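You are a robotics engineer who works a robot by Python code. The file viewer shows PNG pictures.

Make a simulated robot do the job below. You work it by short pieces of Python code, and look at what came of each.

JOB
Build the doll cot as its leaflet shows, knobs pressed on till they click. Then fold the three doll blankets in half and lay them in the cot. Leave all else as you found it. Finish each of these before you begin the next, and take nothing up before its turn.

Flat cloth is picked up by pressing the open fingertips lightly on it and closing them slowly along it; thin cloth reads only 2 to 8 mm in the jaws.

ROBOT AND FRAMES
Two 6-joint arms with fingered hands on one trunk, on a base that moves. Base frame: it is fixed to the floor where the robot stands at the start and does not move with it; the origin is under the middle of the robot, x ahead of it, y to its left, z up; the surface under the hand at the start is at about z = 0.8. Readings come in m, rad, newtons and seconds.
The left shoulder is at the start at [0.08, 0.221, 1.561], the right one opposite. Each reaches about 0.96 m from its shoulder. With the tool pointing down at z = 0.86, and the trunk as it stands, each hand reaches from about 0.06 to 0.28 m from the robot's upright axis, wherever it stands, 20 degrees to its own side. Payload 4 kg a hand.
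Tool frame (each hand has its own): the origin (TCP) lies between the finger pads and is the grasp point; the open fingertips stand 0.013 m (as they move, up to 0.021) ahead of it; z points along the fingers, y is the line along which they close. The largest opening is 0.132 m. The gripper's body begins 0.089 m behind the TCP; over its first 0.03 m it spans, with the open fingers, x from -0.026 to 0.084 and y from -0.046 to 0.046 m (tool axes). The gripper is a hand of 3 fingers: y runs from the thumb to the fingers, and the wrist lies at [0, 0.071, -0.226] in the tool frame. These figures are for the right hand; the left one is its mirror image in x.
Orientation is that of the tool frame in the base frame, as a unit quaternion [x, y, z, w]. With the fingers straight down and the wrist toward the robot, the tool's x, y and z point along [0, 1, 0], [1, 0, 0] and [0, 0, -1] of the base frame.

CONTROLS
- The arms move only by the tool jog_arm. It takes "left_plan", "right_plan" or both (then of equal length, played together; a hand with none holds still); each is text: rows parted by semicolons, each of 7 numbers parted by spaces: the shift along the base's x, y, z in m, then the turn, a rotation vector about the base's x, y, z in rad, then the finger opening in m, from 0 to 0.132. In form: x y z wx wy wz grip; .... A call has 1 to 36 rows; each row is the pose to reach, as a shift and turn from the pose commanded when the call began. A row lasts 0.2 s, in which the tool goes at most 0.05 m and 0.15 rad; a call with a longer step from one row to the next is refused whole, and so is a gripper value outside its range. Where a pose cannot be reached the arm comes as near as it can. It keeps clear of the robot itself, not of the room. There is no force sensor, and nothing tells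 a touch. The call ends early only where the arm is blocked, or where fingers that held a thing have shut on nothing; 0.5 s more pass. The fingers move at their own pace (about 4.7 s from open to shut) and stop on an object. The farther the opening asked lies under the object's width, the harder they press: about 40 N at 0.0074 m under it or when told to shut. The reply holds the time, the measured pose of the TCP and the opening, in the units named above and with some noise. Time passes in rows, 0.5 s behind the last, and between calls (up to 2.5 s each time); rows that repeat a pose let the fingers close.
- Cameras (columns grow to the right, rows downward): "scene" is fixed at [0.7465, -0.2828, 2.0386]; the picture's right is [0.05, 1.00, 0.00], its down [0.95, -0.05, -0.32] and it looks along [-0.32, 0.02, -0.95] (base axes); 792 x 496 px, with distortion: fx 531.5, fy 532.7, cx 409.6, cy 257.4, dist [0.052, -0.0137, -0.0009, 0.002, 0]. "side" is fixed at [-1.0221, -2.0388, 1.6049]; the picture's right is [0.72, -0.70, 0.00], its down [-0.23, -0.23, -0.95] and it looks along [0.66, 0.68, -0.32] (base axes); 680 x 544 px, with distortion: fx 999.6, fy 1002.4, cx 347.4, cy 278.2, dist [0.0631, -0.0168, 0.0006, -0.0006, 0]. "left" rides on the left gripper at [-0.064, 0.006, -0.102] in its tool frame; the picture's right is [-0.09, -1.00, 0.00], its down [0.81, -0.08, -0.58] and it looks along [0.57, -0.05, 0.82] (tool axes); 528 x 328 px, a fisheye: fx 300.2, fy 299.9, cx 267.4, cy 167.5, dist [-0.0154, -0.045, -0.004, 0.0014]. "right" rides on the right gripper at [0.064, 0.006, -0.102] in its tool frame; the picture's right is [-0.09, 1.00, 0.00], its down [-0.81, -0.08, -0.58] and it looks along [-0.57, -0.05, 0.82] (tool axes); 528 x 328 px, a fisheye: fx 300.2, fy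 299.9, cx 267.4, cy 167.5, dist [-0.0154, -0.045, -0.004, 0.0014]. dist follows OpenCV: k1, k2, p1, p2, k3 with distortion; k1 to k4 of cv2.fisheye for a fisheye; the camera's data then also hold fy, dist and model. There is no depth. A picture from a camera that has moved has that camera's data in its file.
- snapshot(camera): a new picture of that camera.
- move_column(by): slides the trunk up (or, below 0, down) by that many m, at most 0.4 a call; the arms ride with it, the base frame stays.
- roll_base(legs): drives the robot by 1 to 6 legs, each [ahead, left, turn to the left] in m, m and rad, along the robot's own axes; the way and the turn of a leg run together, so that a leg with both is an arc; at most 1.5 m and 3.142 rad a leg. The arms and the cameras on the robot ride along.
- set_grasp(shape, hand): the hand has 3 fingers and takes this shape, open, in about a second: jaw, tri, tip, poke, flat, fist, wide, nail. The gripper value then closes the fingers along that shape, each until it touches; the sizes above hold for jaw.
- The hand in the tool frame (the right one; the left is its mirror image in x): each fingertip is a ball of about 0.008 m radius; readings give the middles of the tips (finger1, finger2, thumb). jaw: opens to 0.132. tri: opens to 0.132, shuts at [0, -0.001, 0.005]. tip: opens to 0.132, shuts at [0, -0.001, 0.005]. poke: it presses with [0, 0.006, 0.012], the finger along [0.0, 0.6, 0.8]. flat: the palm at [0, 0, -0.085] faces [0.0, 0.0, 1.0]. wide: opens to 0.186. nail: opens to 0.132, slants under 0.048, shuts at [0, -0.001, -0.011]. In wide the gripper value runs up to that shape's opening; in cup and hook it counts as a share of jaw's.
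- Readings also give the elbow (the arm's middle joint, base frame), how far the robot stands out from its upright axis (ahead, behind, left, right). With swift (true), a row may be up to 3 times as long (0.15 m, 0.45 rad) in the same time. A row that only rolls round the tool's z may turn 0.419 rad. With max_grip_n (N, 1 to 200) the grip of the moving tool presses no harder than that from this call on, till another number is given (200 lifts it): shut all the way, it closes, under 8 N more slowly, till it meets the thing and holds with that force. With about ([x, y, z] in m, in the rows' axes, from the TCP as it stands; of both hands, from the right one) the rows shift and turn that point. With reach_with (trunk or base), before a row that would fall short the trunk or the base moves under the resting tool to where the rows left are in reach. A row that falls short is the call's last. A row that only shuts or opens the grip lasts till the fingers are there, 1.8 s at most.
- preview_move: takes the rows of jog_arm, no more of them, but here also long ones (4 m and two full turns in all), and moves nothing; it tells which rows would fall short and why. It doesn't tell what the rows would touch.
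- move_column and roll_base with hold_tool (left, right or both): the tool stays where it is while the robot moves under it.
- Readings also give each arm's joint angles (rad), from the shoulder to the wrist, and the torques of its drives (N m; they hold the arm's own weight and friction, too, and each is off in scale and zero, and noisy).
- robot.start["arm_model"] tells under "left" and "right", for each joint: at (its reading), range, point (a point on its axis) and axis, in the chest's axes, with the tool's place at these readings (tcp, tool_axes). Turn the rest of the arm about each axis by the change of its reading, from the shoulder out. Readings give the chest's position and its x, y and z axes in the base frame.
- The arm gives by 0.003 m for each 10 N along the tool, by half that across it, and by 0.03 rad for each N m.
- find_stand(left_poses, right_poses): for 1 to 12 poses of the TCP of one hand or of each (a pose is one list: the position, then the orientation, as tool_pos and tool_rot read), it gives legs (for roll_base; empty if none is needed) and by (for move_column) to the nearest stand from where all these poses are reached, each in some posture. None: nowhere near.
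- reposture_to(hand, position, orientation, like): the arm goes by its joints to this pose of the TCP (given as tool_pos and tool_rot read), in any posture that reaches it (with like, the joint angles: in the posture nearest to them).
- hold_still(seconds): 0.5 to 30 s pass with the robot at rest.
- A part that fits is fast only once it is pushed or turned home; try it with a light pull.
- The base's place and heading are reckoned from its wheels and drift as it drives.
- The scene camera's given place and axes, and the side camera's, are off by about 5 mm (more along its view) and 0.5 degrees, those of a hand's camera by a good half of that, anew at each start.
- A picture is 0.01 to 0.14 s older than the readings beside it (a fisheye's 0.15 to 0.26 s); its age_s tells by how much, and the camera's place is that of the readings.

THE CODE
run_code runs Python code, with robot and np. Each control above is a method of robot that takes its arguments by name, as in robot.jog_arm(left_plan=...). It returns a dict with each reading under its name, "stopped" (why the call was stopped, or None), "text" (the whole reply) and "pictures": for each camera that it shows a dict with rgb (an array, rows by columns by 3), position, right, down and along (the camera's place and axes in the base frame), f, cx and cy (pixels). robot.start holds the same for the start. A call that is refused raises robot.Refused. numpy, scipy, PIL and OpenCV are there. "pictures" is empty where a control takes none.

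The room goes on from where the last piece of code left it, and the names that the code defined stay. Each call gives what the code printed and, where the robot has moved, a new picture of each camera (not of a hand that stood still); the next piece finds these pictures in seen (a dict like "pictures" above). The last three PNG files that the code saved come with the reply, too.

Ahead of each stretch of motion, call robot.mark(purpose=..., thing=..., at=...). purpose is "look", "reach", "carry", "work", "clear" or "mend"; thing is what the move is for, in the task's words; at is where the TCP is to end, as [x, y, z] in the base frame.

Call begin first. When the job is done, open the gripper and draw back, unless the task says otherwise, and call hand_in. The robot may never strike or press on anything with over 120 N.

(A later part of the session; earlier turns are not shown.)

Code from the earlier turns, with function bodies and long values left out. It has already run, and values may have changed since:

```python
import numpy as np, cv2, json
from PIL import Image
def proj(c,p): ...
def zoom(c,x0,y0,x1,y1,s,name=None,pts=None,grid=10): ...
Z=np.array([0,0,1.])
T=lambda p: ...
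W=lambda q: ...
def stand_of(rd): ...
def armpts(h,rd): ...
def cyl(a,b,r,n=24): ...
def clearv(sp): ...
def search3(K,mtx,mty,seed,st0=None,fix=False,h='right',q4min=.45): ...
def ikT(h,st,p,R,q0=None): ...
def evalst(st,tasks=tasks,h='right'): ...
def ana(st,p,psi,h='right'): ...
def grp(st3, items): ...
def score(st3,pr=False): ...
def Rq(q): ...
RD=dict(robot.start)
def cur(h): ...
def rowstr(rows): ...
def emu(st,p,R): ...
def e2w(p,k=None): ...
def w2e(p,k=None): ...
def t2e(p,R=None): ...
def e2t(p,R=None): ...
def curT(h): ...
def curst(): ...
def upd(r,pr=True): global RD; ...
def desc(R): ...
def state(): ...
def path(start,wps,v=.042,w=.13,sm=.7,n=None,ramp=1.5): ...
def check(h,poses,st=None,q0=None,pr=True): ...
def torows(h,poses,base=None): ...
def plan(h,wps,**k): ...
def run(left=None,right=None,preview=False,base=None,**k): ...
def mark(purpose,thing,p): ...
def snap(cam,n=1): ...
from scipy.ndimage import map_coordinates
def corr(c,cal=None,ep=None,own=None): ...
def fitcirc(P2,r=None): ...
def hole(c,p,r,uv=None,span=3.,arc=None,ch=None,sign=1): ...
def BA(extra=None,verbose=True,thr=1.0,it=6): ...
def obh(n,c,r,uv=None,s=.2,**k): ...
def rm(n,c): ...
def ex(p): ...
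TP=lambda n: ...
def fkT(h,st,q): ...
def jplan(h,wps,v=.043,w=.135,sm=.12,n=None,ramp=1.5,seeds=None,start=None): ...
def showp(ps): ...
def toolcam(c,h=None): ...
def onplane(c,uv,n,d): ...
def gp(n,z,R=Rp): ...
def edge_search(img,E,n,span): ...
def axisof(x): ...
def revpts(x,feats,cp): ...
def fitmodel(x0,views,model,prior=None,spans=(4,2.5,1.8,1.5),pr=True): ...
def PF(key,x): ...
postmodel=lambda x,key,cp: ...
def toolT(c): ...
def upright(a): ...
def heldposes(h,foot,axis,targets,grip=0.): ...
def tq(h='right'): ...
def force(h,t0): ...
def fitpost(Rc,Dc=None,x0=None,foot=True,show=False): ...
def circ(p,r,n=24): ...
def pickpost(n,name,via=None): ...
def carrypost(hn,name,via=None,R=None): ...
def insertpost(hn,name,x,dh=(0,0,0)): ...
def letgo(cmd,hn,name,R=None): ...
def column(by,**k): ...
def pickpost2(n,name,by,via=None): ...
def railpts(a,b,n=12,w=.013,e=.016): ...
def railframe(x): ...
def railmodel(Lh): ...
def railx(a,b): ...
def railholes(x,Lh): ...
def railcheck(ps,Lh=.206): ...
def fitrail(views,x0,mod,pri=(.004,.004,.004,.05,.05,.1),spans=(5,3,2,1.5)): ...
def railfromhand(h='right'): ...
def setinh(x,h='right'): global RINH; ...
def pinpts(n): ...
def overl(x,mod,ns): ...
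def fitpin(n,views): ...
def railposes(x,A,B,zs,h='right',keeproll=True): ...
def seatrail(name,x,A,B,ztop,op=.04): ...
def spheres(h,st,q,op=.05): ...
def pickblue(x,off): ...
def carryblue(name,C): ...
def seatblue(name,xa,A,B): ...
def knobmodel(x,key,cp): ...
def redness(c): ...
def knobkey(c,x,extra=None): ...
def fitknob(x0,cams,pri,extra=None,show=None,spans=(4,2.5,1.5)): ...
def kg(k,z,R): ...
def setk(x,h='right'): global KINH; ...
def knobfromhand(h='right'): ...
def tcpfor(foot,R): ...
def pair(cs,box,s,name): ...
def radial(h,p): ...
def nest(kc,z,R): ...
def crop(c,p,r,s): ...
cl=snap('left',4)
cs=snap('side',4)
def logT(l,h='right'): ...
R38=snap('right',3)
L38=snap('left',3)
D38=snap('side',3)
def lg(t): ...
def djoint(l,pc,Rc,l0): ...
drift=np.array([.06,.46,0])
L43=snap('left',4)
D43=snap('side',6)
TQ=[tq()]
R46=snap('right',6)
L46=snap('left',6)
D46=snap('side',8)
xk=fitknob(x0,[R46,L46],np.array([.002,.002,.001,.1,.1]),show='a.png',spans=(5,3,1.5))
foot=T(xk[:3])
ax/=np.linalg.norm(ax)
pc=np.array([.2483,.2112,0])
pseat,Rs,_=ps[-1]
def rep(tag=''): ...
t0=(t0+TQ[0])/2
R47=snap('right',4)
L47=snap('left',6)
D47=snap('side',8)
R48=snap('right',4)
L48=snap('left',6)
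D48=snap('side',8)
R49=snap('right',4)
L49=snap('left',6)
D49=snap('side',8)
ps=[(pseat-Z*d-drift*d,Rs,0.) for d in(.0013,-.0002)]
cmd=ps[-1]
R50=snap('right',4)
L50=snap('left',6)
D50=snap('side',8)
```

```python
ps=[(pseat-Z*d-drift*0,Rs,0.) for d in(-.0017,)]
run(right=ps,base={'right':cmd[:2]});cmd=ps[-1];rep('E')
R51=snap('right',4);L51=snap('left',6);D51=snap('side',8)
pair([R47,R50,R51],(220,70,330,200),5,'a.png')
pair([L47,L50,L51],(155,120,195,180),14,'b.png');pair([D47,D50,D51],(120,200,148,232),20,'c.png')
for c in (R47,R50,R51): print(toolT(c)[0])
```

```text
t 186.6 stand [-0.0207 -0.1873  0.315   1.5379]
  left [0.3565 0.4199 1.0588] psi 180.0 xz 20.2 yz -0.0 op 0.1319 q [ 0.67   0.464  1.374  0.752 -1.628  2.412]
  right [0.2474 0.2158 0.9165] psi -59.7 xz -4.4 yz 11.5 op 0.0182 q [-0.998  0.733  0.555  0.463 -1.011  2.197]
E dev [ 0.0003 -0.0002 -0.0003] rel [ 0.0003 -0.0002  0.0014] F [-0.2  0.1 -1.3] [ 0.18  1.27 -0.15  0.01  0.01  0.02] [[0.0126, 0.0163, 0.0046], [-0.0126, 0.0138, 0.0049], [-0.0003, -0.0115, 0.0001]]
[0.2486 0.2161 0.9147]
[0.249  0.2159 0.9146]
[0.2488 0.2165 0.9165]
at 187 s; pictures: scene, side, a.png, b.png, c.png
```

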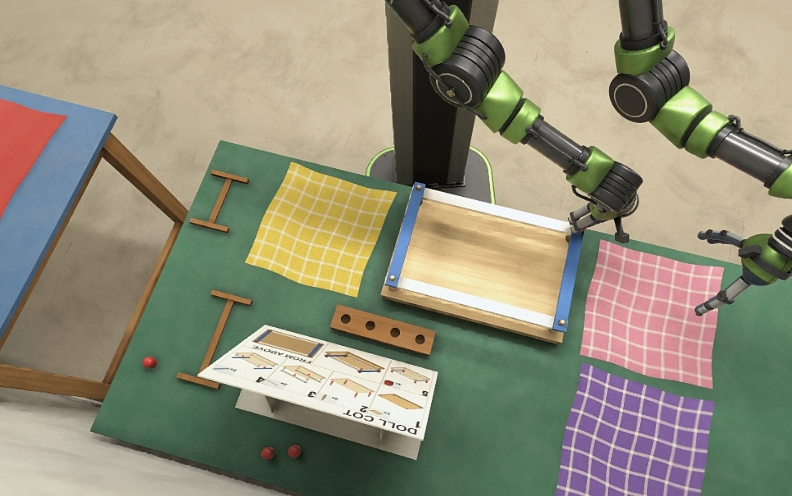

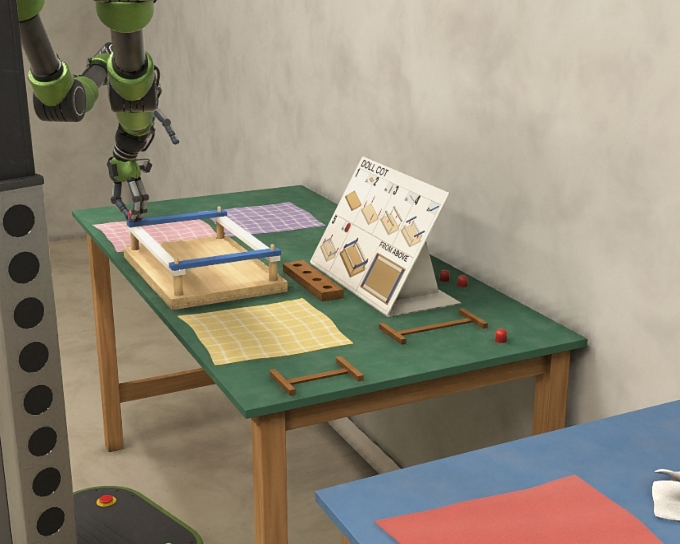

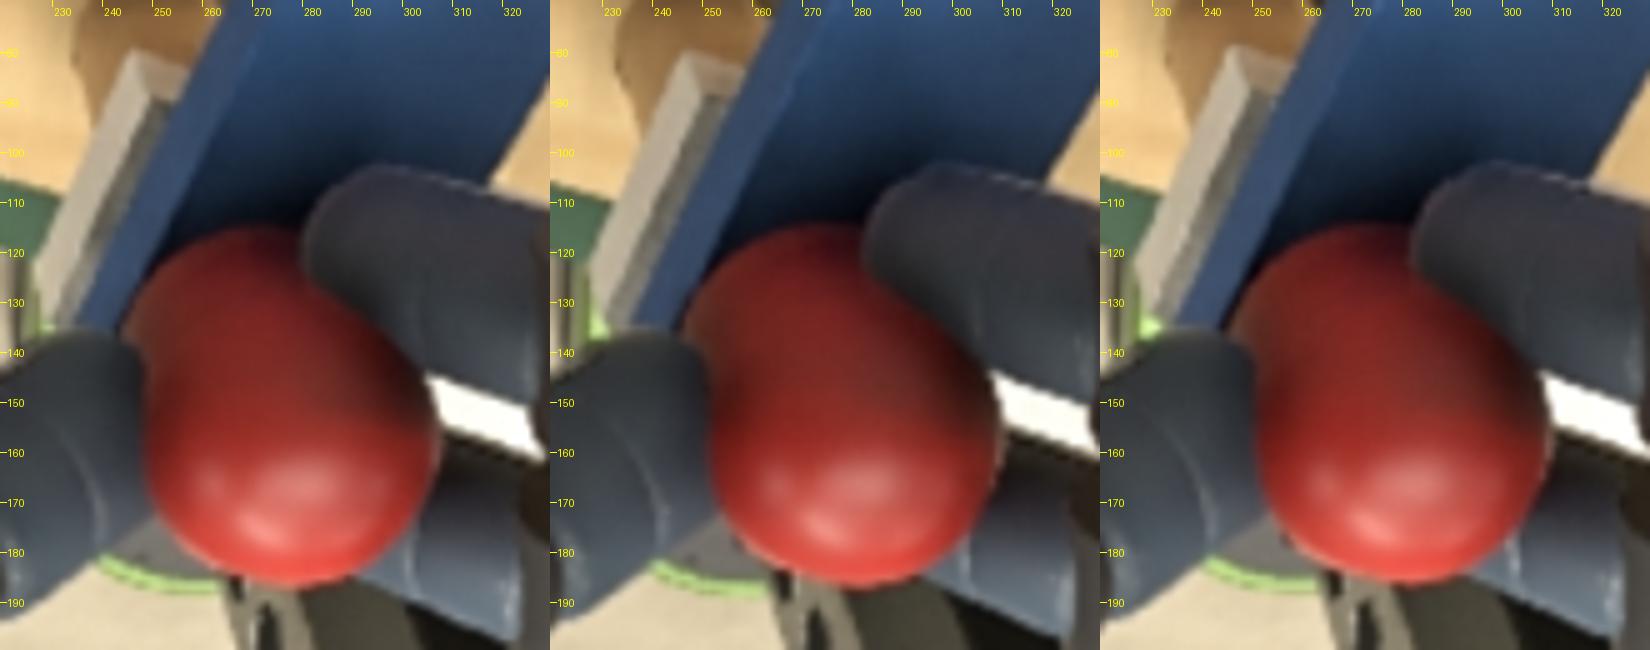

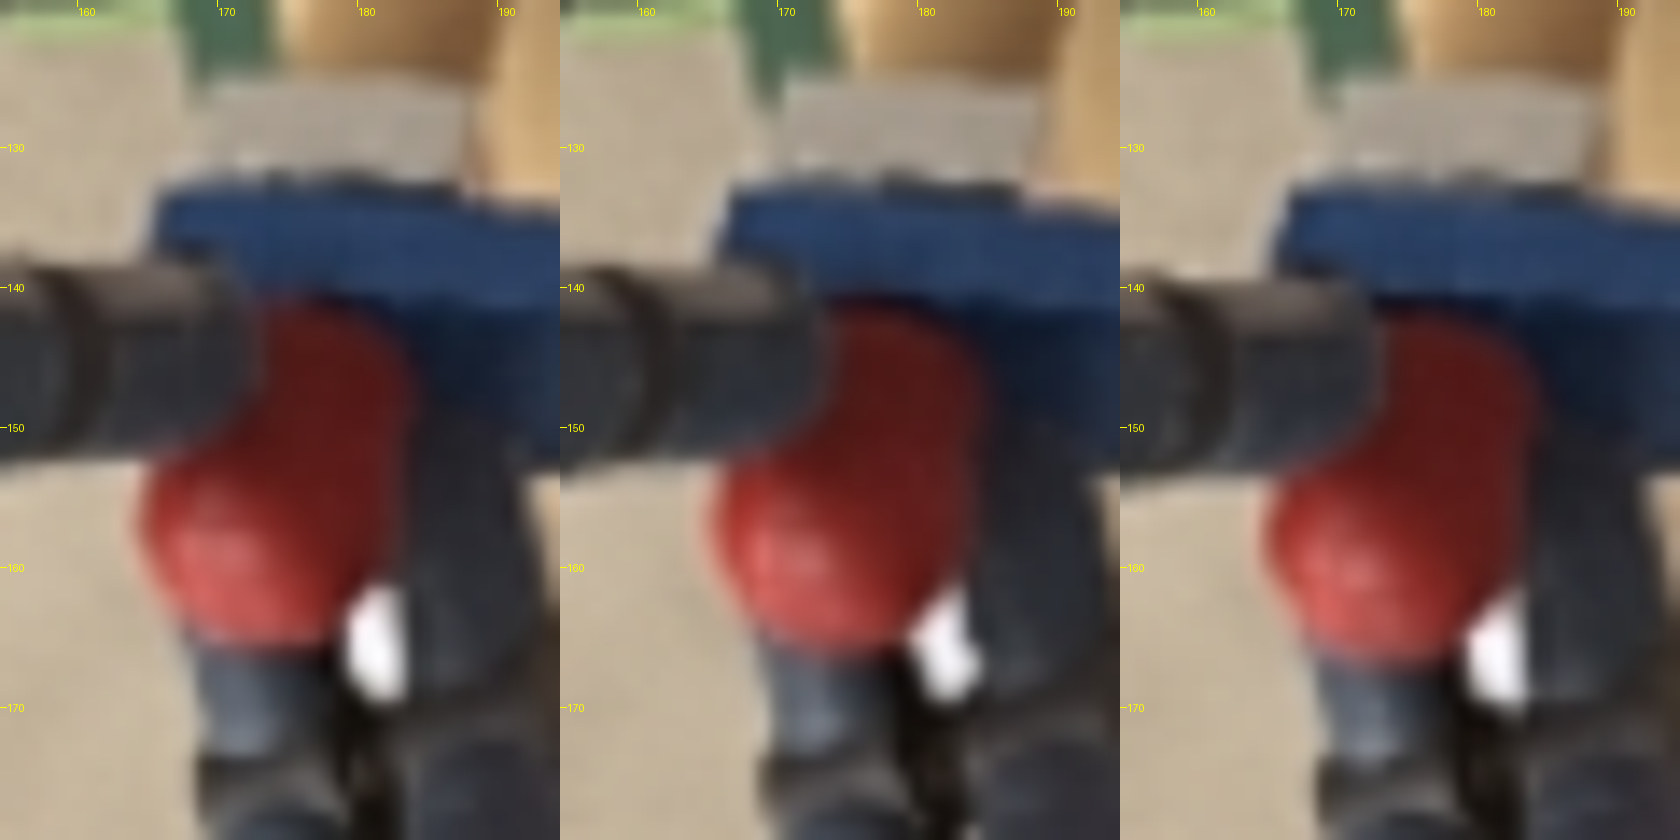

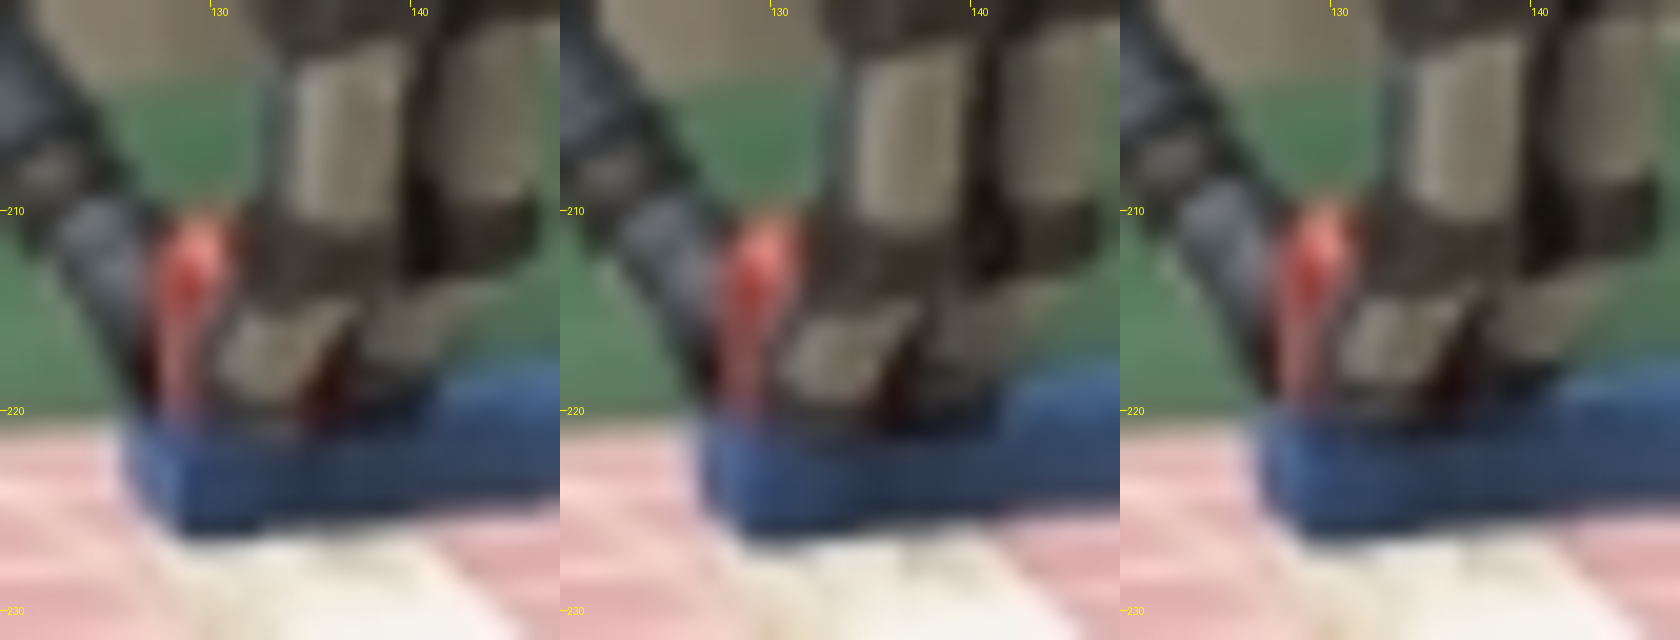

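```python
from scipy.optimize import least_squares
from scipy.ndimage import gaussian_filter
def shift(a,b,box,sg=.6):
    A=gaussian_filter(a['rgb'].astype(float),(sg,sg,0));B=gaussian_filter(b['rgb'].astype(float),(sg,sg,0));x0,y0,x1,y1=box
    Y,X=np.mgrid[y0:y1,x0:x1];ref=A[y0:y1,x0:x1]
    def f(p): return (np.stack([map_coordinates(B[y0-8:y1+8,x0-8:x1+8,k],[Y-y0+8+p[1],X-x0+8+p[0]],order=3) for k in range(3)],-1)*p[2]+p[3]-ref).ravel()
    return least_squares(f,[0,0,1,0],diff_step=None,x_scale=[1,1,.1,10]).x[:2].round(2)
for n in ['D38','D39','D40','D41','D42','D43','D44','D45','D46','D48','D49','D50','D51']:
    c=globals()[n];print(n,'blue near',shift(D47,c,(146,214,170,226)),'blue end',shift(D47,c,(123,223,145,230)),'white',shift(D47,c,(140,232,160,250)),'board',shift(D47,c,(118,247,130,262)))
```

```text
D38 blue near [ 0.19 -0.02] blue end [ 0.05 -0.02] white [0.08 0.02] board [-0.01  0.  ]
D39 blue near [-0.21 -0.07] blue end [-0.06 -0.05] white [-0.02  0.03] board [-0.01 -0.01]
D40 blue near [ 0.08 -0.09] blue end [-0.04 -0.02] white [-0.    0.02] board [-0.   -0.01]
D41 blue near [-0.23 -0.06] blue end [-0.22 -0.07] white [-0.05  0.02] board [ 0. -0.]
D42 blue near [1.19 0.1 ] blue end [0.43 0.24] white [ 0.14 -0.05] board [ 0.01 -0.  ]
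D43 blue near [1.32 0.11] blue end [0.44 0.27] white [ 0.13 -0.01] board [0. 0.]
D44 blue near [ 0.32 -0.01] blue end [0.22 0.05] white [ 0.12 -0.05] board [ 0. -0.]
D45 blue near [ 0.47 -0.01] blue end [0.12 0.09] white [ 0.08 -0.  ] board [ 0.   -0.01]
D46 blue near [0.4  0.02] blue end [0.02 0.06] white [ 0.07 -0.  ] board [ 0.   -0.01]
D48 blue near [0.54 0.07] blue end [0.05 0.16] white [-0.01  0.04] board [0.01 0.01]
D49 blue near [0.81 0.1 ] blue end [0.3  0.22] white [0.07 0.02] board [0. 0.]
D50 blue near [0.68 0.07] blue end [0.33 0.17] white [0.1  0.02] board [-0.  0.]
D51 blue near [0.61 0.05] blue end [0.22 0.14] white [0.05 0.  ] board [0.   0.01]
at 187 s; pictures: none, as the robot has not moved
```

```python
import cv2
def leaf(c,s=3000):
    cc=corr(c);a=np.array([.639,-.02,.797]);b=np.array([.79,-.02,1.064]);Lh=np.linalg.norm(b-a);e=(b-a)/Lh
    H_,W_=int(Lh*s),int(.42*s);Y,X=np.mgrid[0:H_,0:W_]
    P=b-(Y[...,None]/s)*e+(X[...,None]/s)*np.array([0,-1,0]);P=P.reshape(-1,3);Pw=np.array([W(np.zeros(3))])+P@np.array([W(np.eye(3)[i])-W(np.zeros(3)) for i in range(3)])
    uv=proj(cc,Pw).reshape(H_,W_,2).astype(np.float32)
    sc=np.linalg.norm(uv[H_//2,W_//2+30]-uv[H_//2,W_//2])/30*s,np.linalg.norm(uv[H_//2+30,W_//2]-uv[H_//2,W_//2])/30*s
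    ins=((uv[...,0]>0)&(uv[...,0]<c['rgb'].shape[1])&(uv[...,1]>0)&(uv[...,1]<c['rgb'].shape[0])).mean()
    return cv2.remap(c['rgb'],uv[...,0],uv[...,1],cv2.INTER_CUBIC),sc,ins
res=[]
for n,c in list(globals().items()):
    if isinstance(c,dict) and 'rgb' in c and 'ep' in c and n[0] in 'RLDS' and n[1:].isdigit():
        im,sc,ins=leaf(c,300);res.append((np.sqrt(sc[0]*sc[1])*ins,n,np.round(sc),round(ins,2)))
res.sort(key=lambda x:-x[0]);print(res[:14])
```

```text
[(np.float64(596.6003447559639), 'R3', array([2561.,  889.], dtype=float32), np.float64(0.4)), (np.float64(469.03478154089635), 'R2', array([2226., 1111.], dtype=float32), np.float64(0.3)), (np.float64(356.317752293178), 'R6', array([592., 752.], dtype=float32), np.float64(0.53)), (np.float64(353.90520410425836), 'R5', array([594., 751.], dtype=float32), np.float64(0.53)), (np.float64(345.6236565631369), 'R7', array([594., 743.], dtype=float32), np.float64(0.52)), (np.float64(317.4964599609375), 'S0', array([478., 211.], dtype=float32), np.float64(1.0)), (np.float64(317.49517822265625), 'S1', array([478., 211.], dtype=float32), np.float64(1.0)), (np.float64(317.49517822265625), 'S4', array([478., 211.], dtype=float32), np.float64(1.0)), (np.float64(317.49517822265625), 'S5', array([478., 211.], dtype=float32), np.float64(1.0)), (np.float64(317.49517822265625), 'S14', array([478., 211.], dtype=float32), np.float64(1.0)), (np.float64(317.49517822265625), 'S15', array([478., 211.], dtype=float32), np.float64(1.0)), (np.float64(317.49517822265625), 'S16', array([478., 211.], dtype=float32), np.float64(1.0)), (np.float64(317.49517822265625), 'S17', array([478., 211.], dtype=float32), np.float64(1.0)), (np.float64(317.49517822265625), 'S20', array([478., 211.], dtype=float32), np.float64(1.0))]
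at 187 s; pictures: none, as the robot has not moved
```

```python
D=snap('side',16);S=snap('scene',16)
Image.fromarray(leaf(D,3200)[0]).save('a.png');Image.fromarray(leaf(S,3200)[0]).save('b.png')
ims=[Image.fromarray(globals()[n]['rgb']) for n in('R0','L0','R1','L1','R2','R3','R6','L2','L3','L4','L5','R15')]
o=Image.new('RGB',(528*3,328*4))
for i,im in enumerate(ims): o.paste(im,(528*(i%3),328*(i//3)))
o.save('c.png')
```

```text
at 187 s; pictures: a.png, b.png, c.png
```

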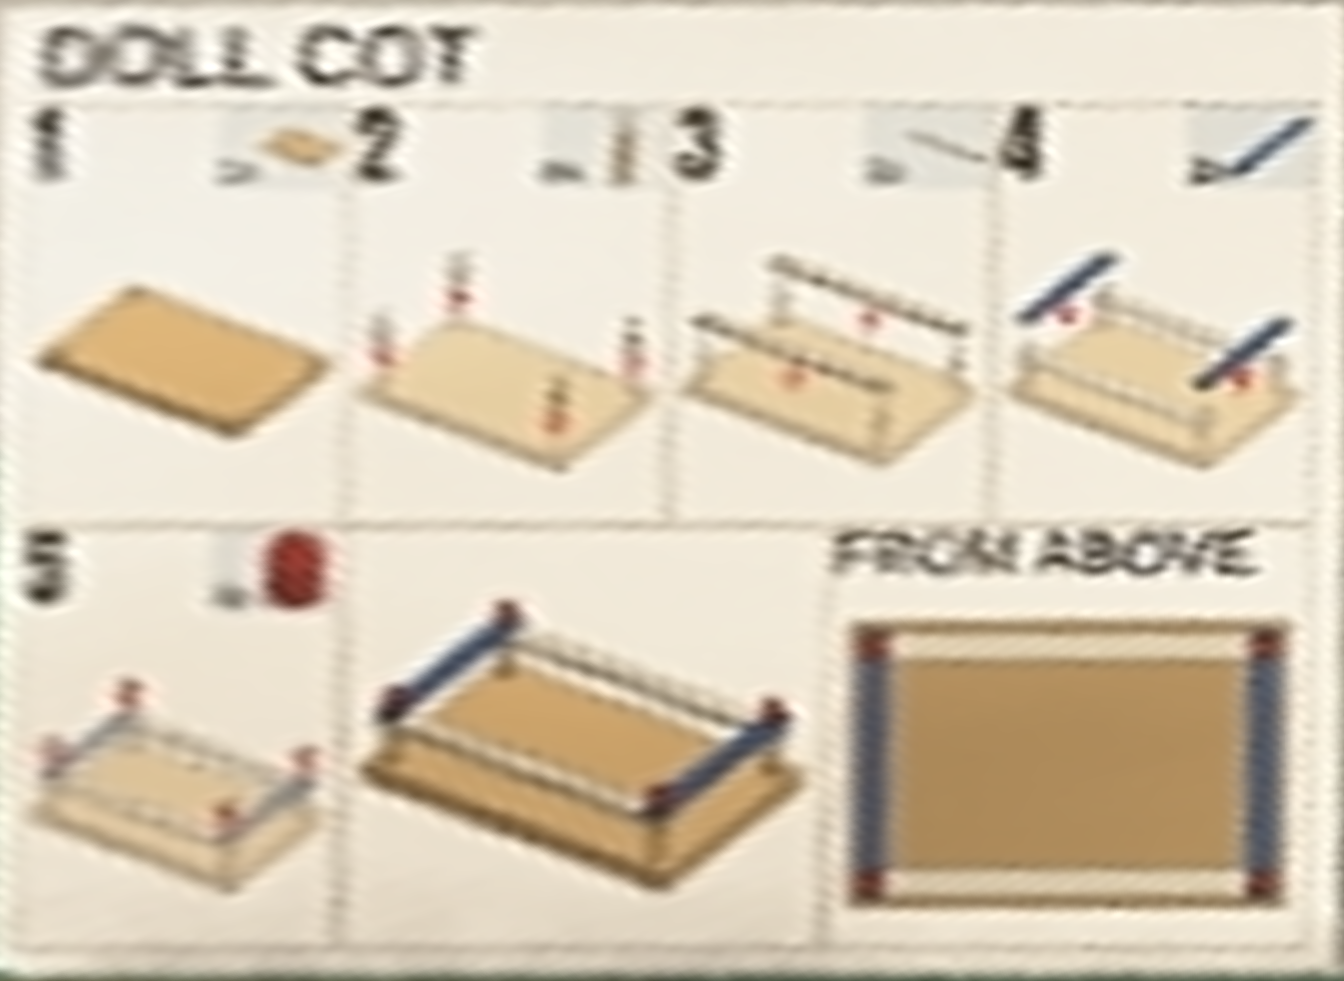

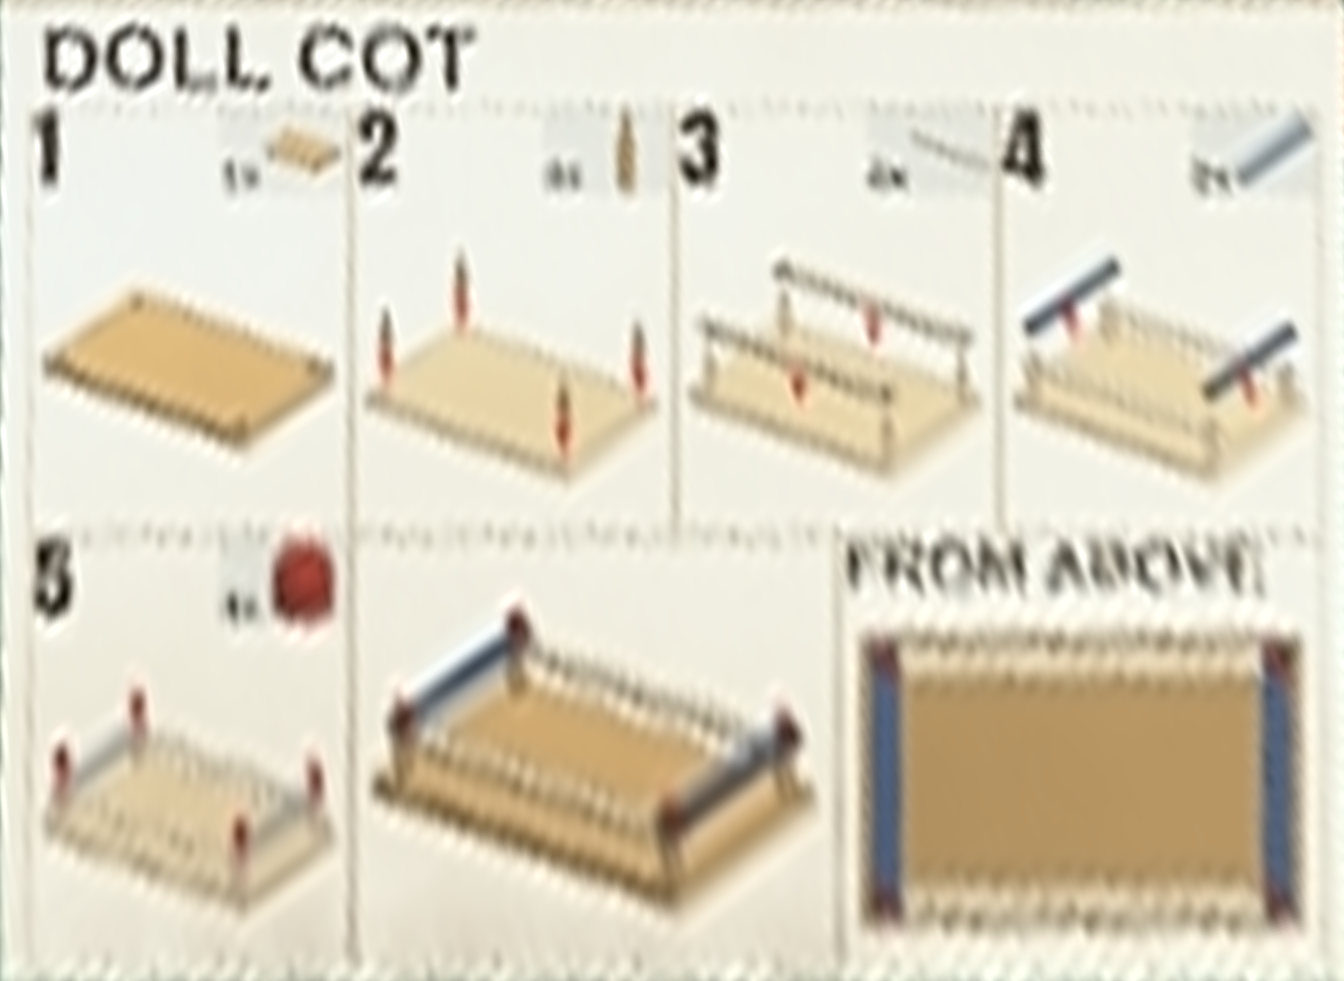

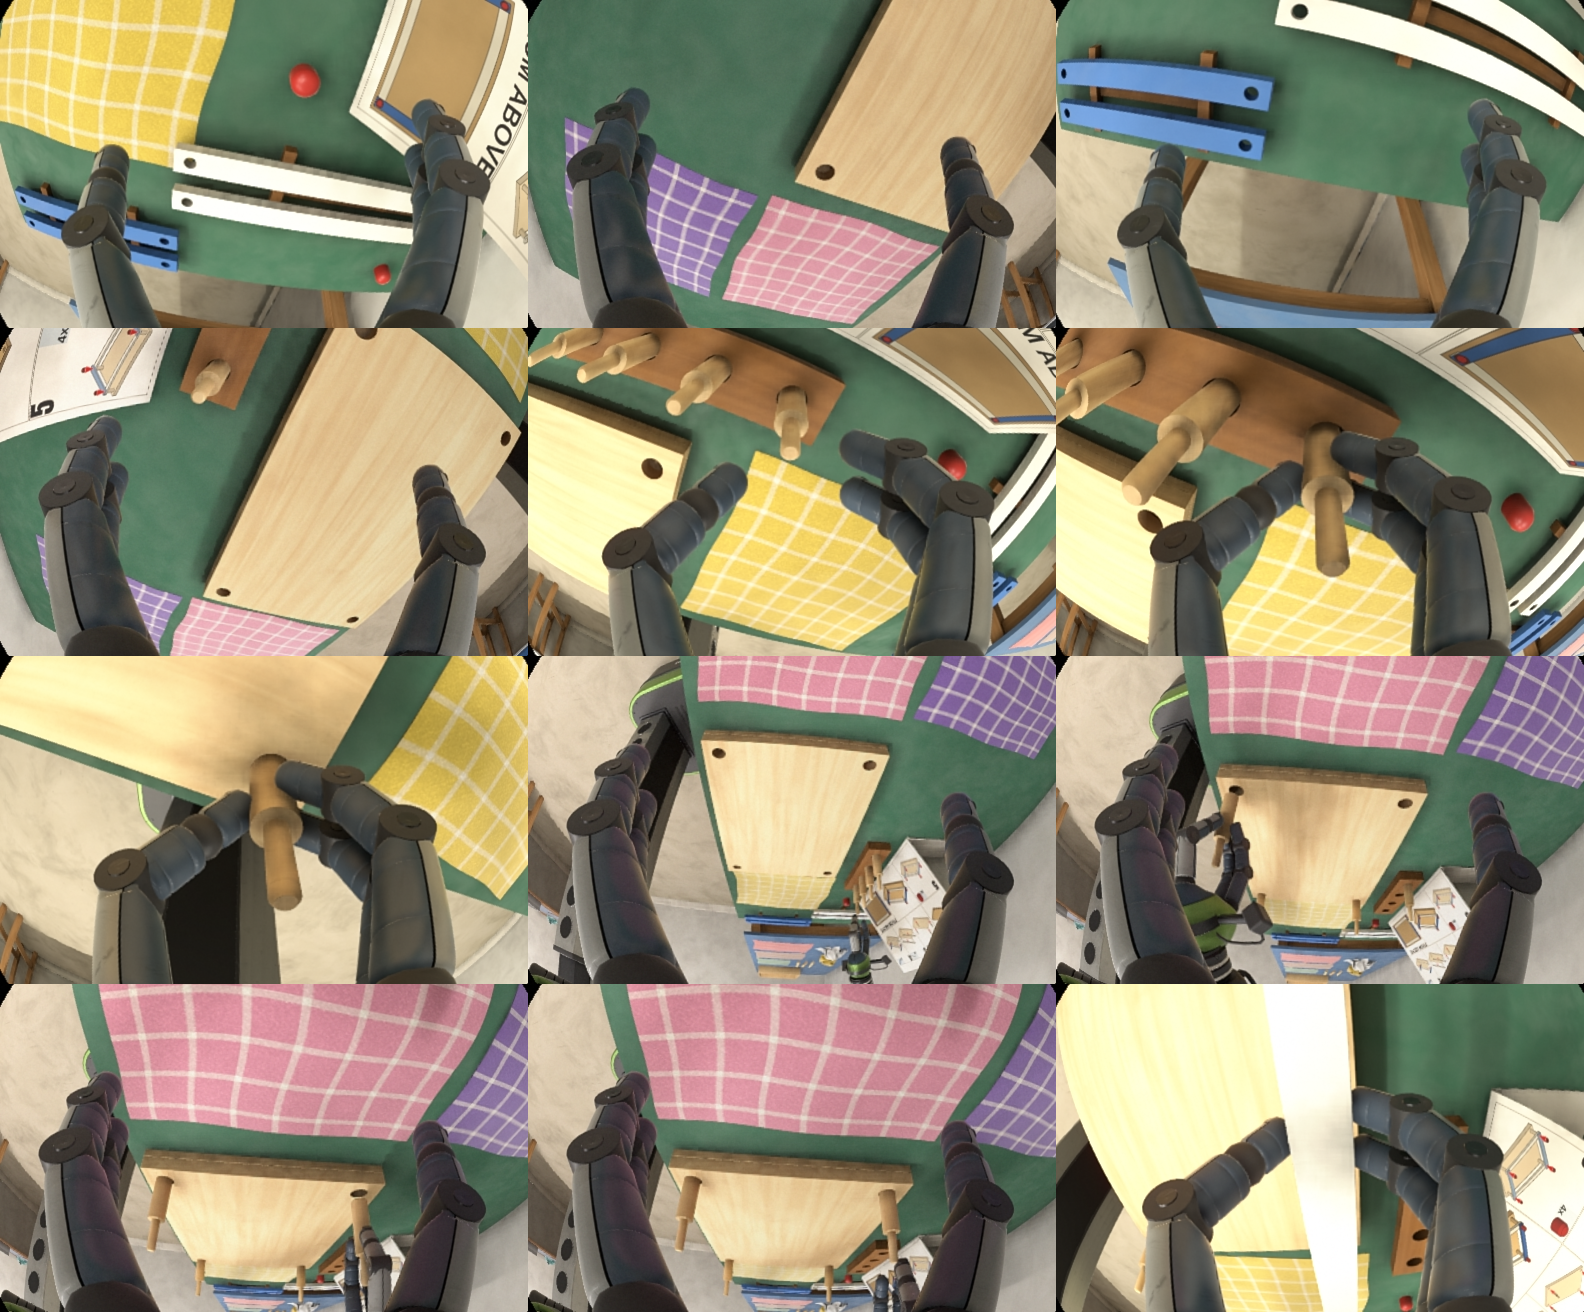

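```python
ps=[(pseat-Z*d,Rs,0.) for d in(-.0033,-.0048)]
run(right=ps,base={'right':cmd[:2]});cmd=ps[-1];rep('F')
R52=snap('right',4);L52=snap('left',6);D52=snap('side',8)
c=D52;print('blue near',shift(D47,c,(146,214,170,226)),'blue end',shift(D47,c,(123,223,145,230)),'white',shift(D47,c,(140,232,160,250)))
pair([L50,L51,L52],(155,95,205,180),10,'b.png');pair([D50,D51,D52],(120,200,148,255),16,'c.png')
```

```text
t 187.5 stand [-0.0208 -0.1873  0.315   1.5379]
  left [0.3566 0.4199 1.0587] psi 180.0 xz 20.2 yz -0.0 op 0.1319 q [ 0.67   0.464  1.374  0.752 -1.628  2.41 ]
  right [0.2476 0.2156 0.9197] psi -59.9 xz -4.4 yz 11.5 op 0.0182 q [-0.998  0.721  0.586  0.457 -1.028  2.208]
F dev [ 0.0005 -0.0003 -0.0002] rel [ 0.0005 -0.0003  0.0046] F [-0.2  0.2 -0.8] [ 0.17  0.57  0.01 -0.04 -0.02  0.05] [[0.0126, 0.0163, 0.0046], [-0.0126, 0.0138, 0.0049], [-0.0003, -0.0115, 0.0001]]
blue near [0.72 0.05] blue end [0.18 0.15] white [0.05 0.01]
at 187 s; pictures: scene, right, side, b.png, c.png
```

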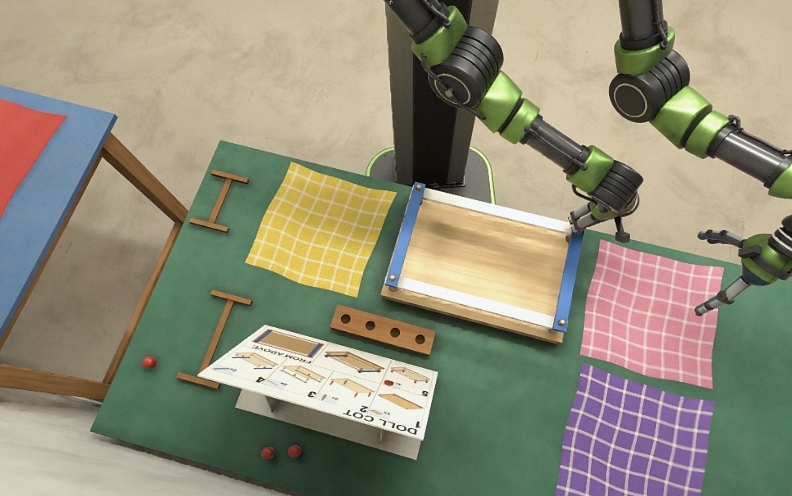

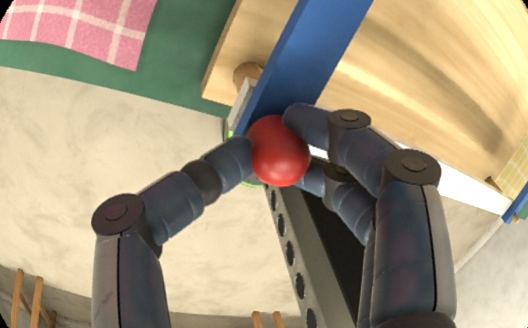

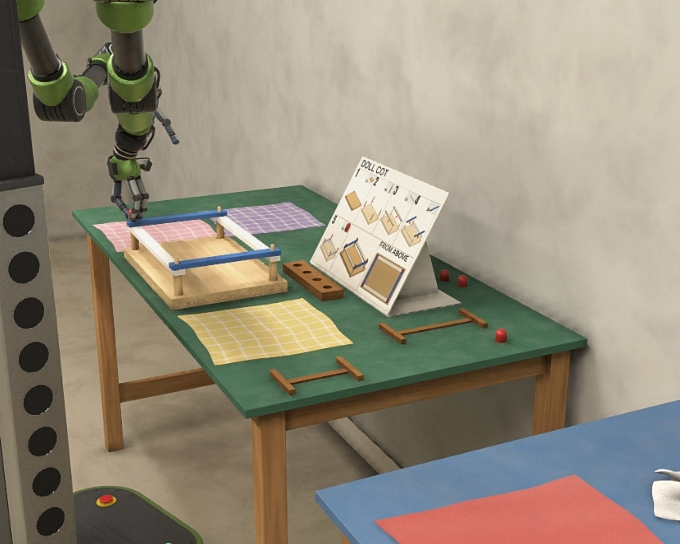

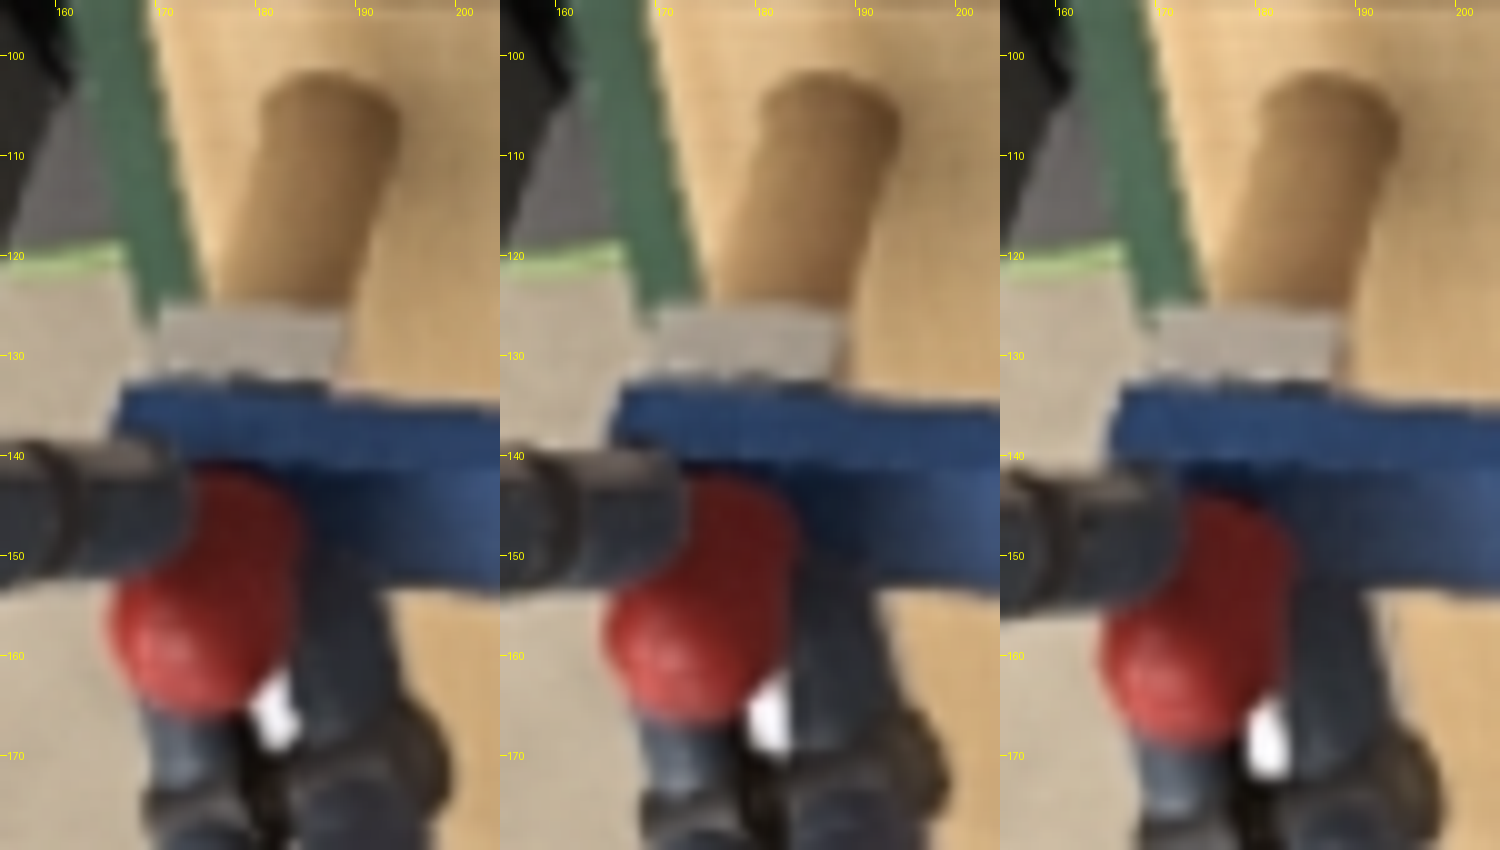

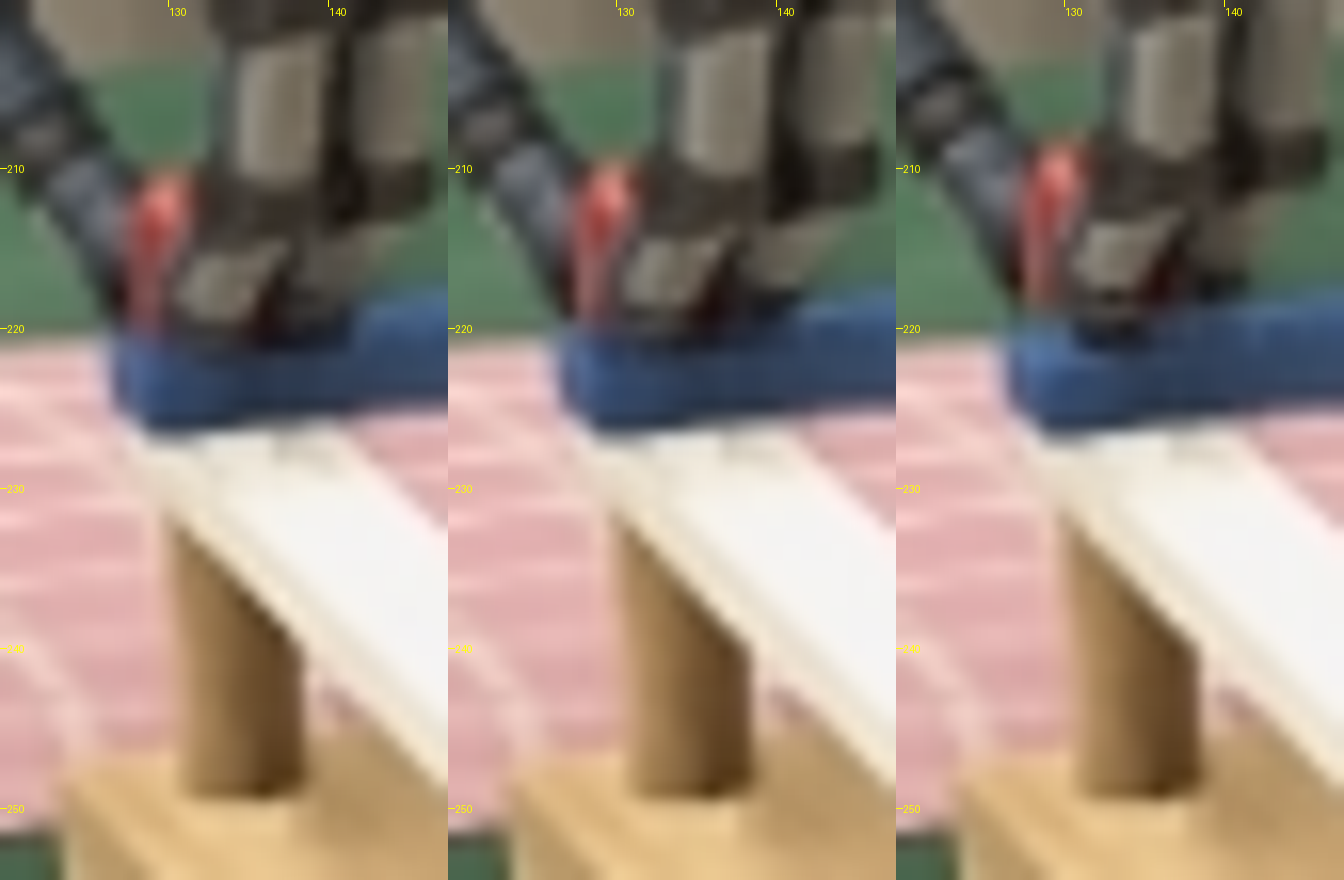

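```python
def line(a,b,n): return np.array([W(np.array(a)+(np.array(b)-np.array(a))*t) for t in np.linspace(0,1,n)])
def railpts(u0,v0,z=.899,hw=.013):
    o=[]
    for dv in(-hw,hw):
        for zz in(z,z-.012): o.append(line((u0-.015,v0+dv,zz),(u0+.08,v0+dv,zz),24))
    o.append(line((u0-.015,v0-hw,z),(u0-.015,v0+hw,z),6))
    return np.concatenate(o)
ims=[]
for c in (D46,cs,D38):
    k=corr(c);pts=railpts(.2485,.2112)
    if c is D46: pts=np.r_[pts,circ(W(np.array([.2483,.2112,.911])),.0035,8),circ(W(np.array([.2483,.2112,.899])),.005,8)]
    else: pts=np.r_[pts,knobmodel(np.r_[W(np.array([.249,.2118,.899])),0,0],None,k['position'])[0]]
    ims.append(zoom(k,122,205,146,230,24,pts=proj(k,pts)))
o=Image.new('RGB',(576*3,1200))
for i,im in enumerate(ims): o.paste(im,(576*i,0))
for i,c in enumerate((D46,cs,D38)): o.paste(zoom(c,122,205,146,230,24),(576*i,600))
o.save('a.png')
ims=[]
for c in (L46,cl,L38):
    k=corr(c);pts=railpts(.2485,.2112)
    if c is L46: pts=np.r_[pts,circ(W(np.array([.2483,.2112,.911])),.0035,8),circ(W(np.array([.2483,.2112,.899])),.005,12)]
    else: pts=np.r_[pts,knobmodel(np.r_[W(np.array([.249,.2118,.899])),0,0],None,k['position'])[0]]
    ims.append(zoom(k,158,128,198,170,14.4,pts=proj(k,pts)))
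o=Image.new('RGB',(576*3,1210))
for i,im in enumerate(ims): o.paste(im,(576*i,0))
for i,c in enumerate((L46,cl,L38)): o.paste(zoom(c,158,128,198,170,14.4),(576*i,605))
o.save('b.png')
k=corr(R38);pts=np.r_[railpts(.2485,.2112),knobmodel(np.r_[W(np.array([.249,.2118,.899])),0,0],None,k['position'])[0]]
im=np.clip((R38['rgb']/255.)**.55*255,0,255).astype(np.uint8)
o=Image.new('RGB',(1600,900));o.paste(zoom(im,225,95,305,185,10,pts=proj(k,pts)),(0,0));o.paste(zoom(im,225,95,305,185,10),(800,0));o.save('c.png')
```

```text
at 187 s; pictures: a.png, b.png, c.png
```

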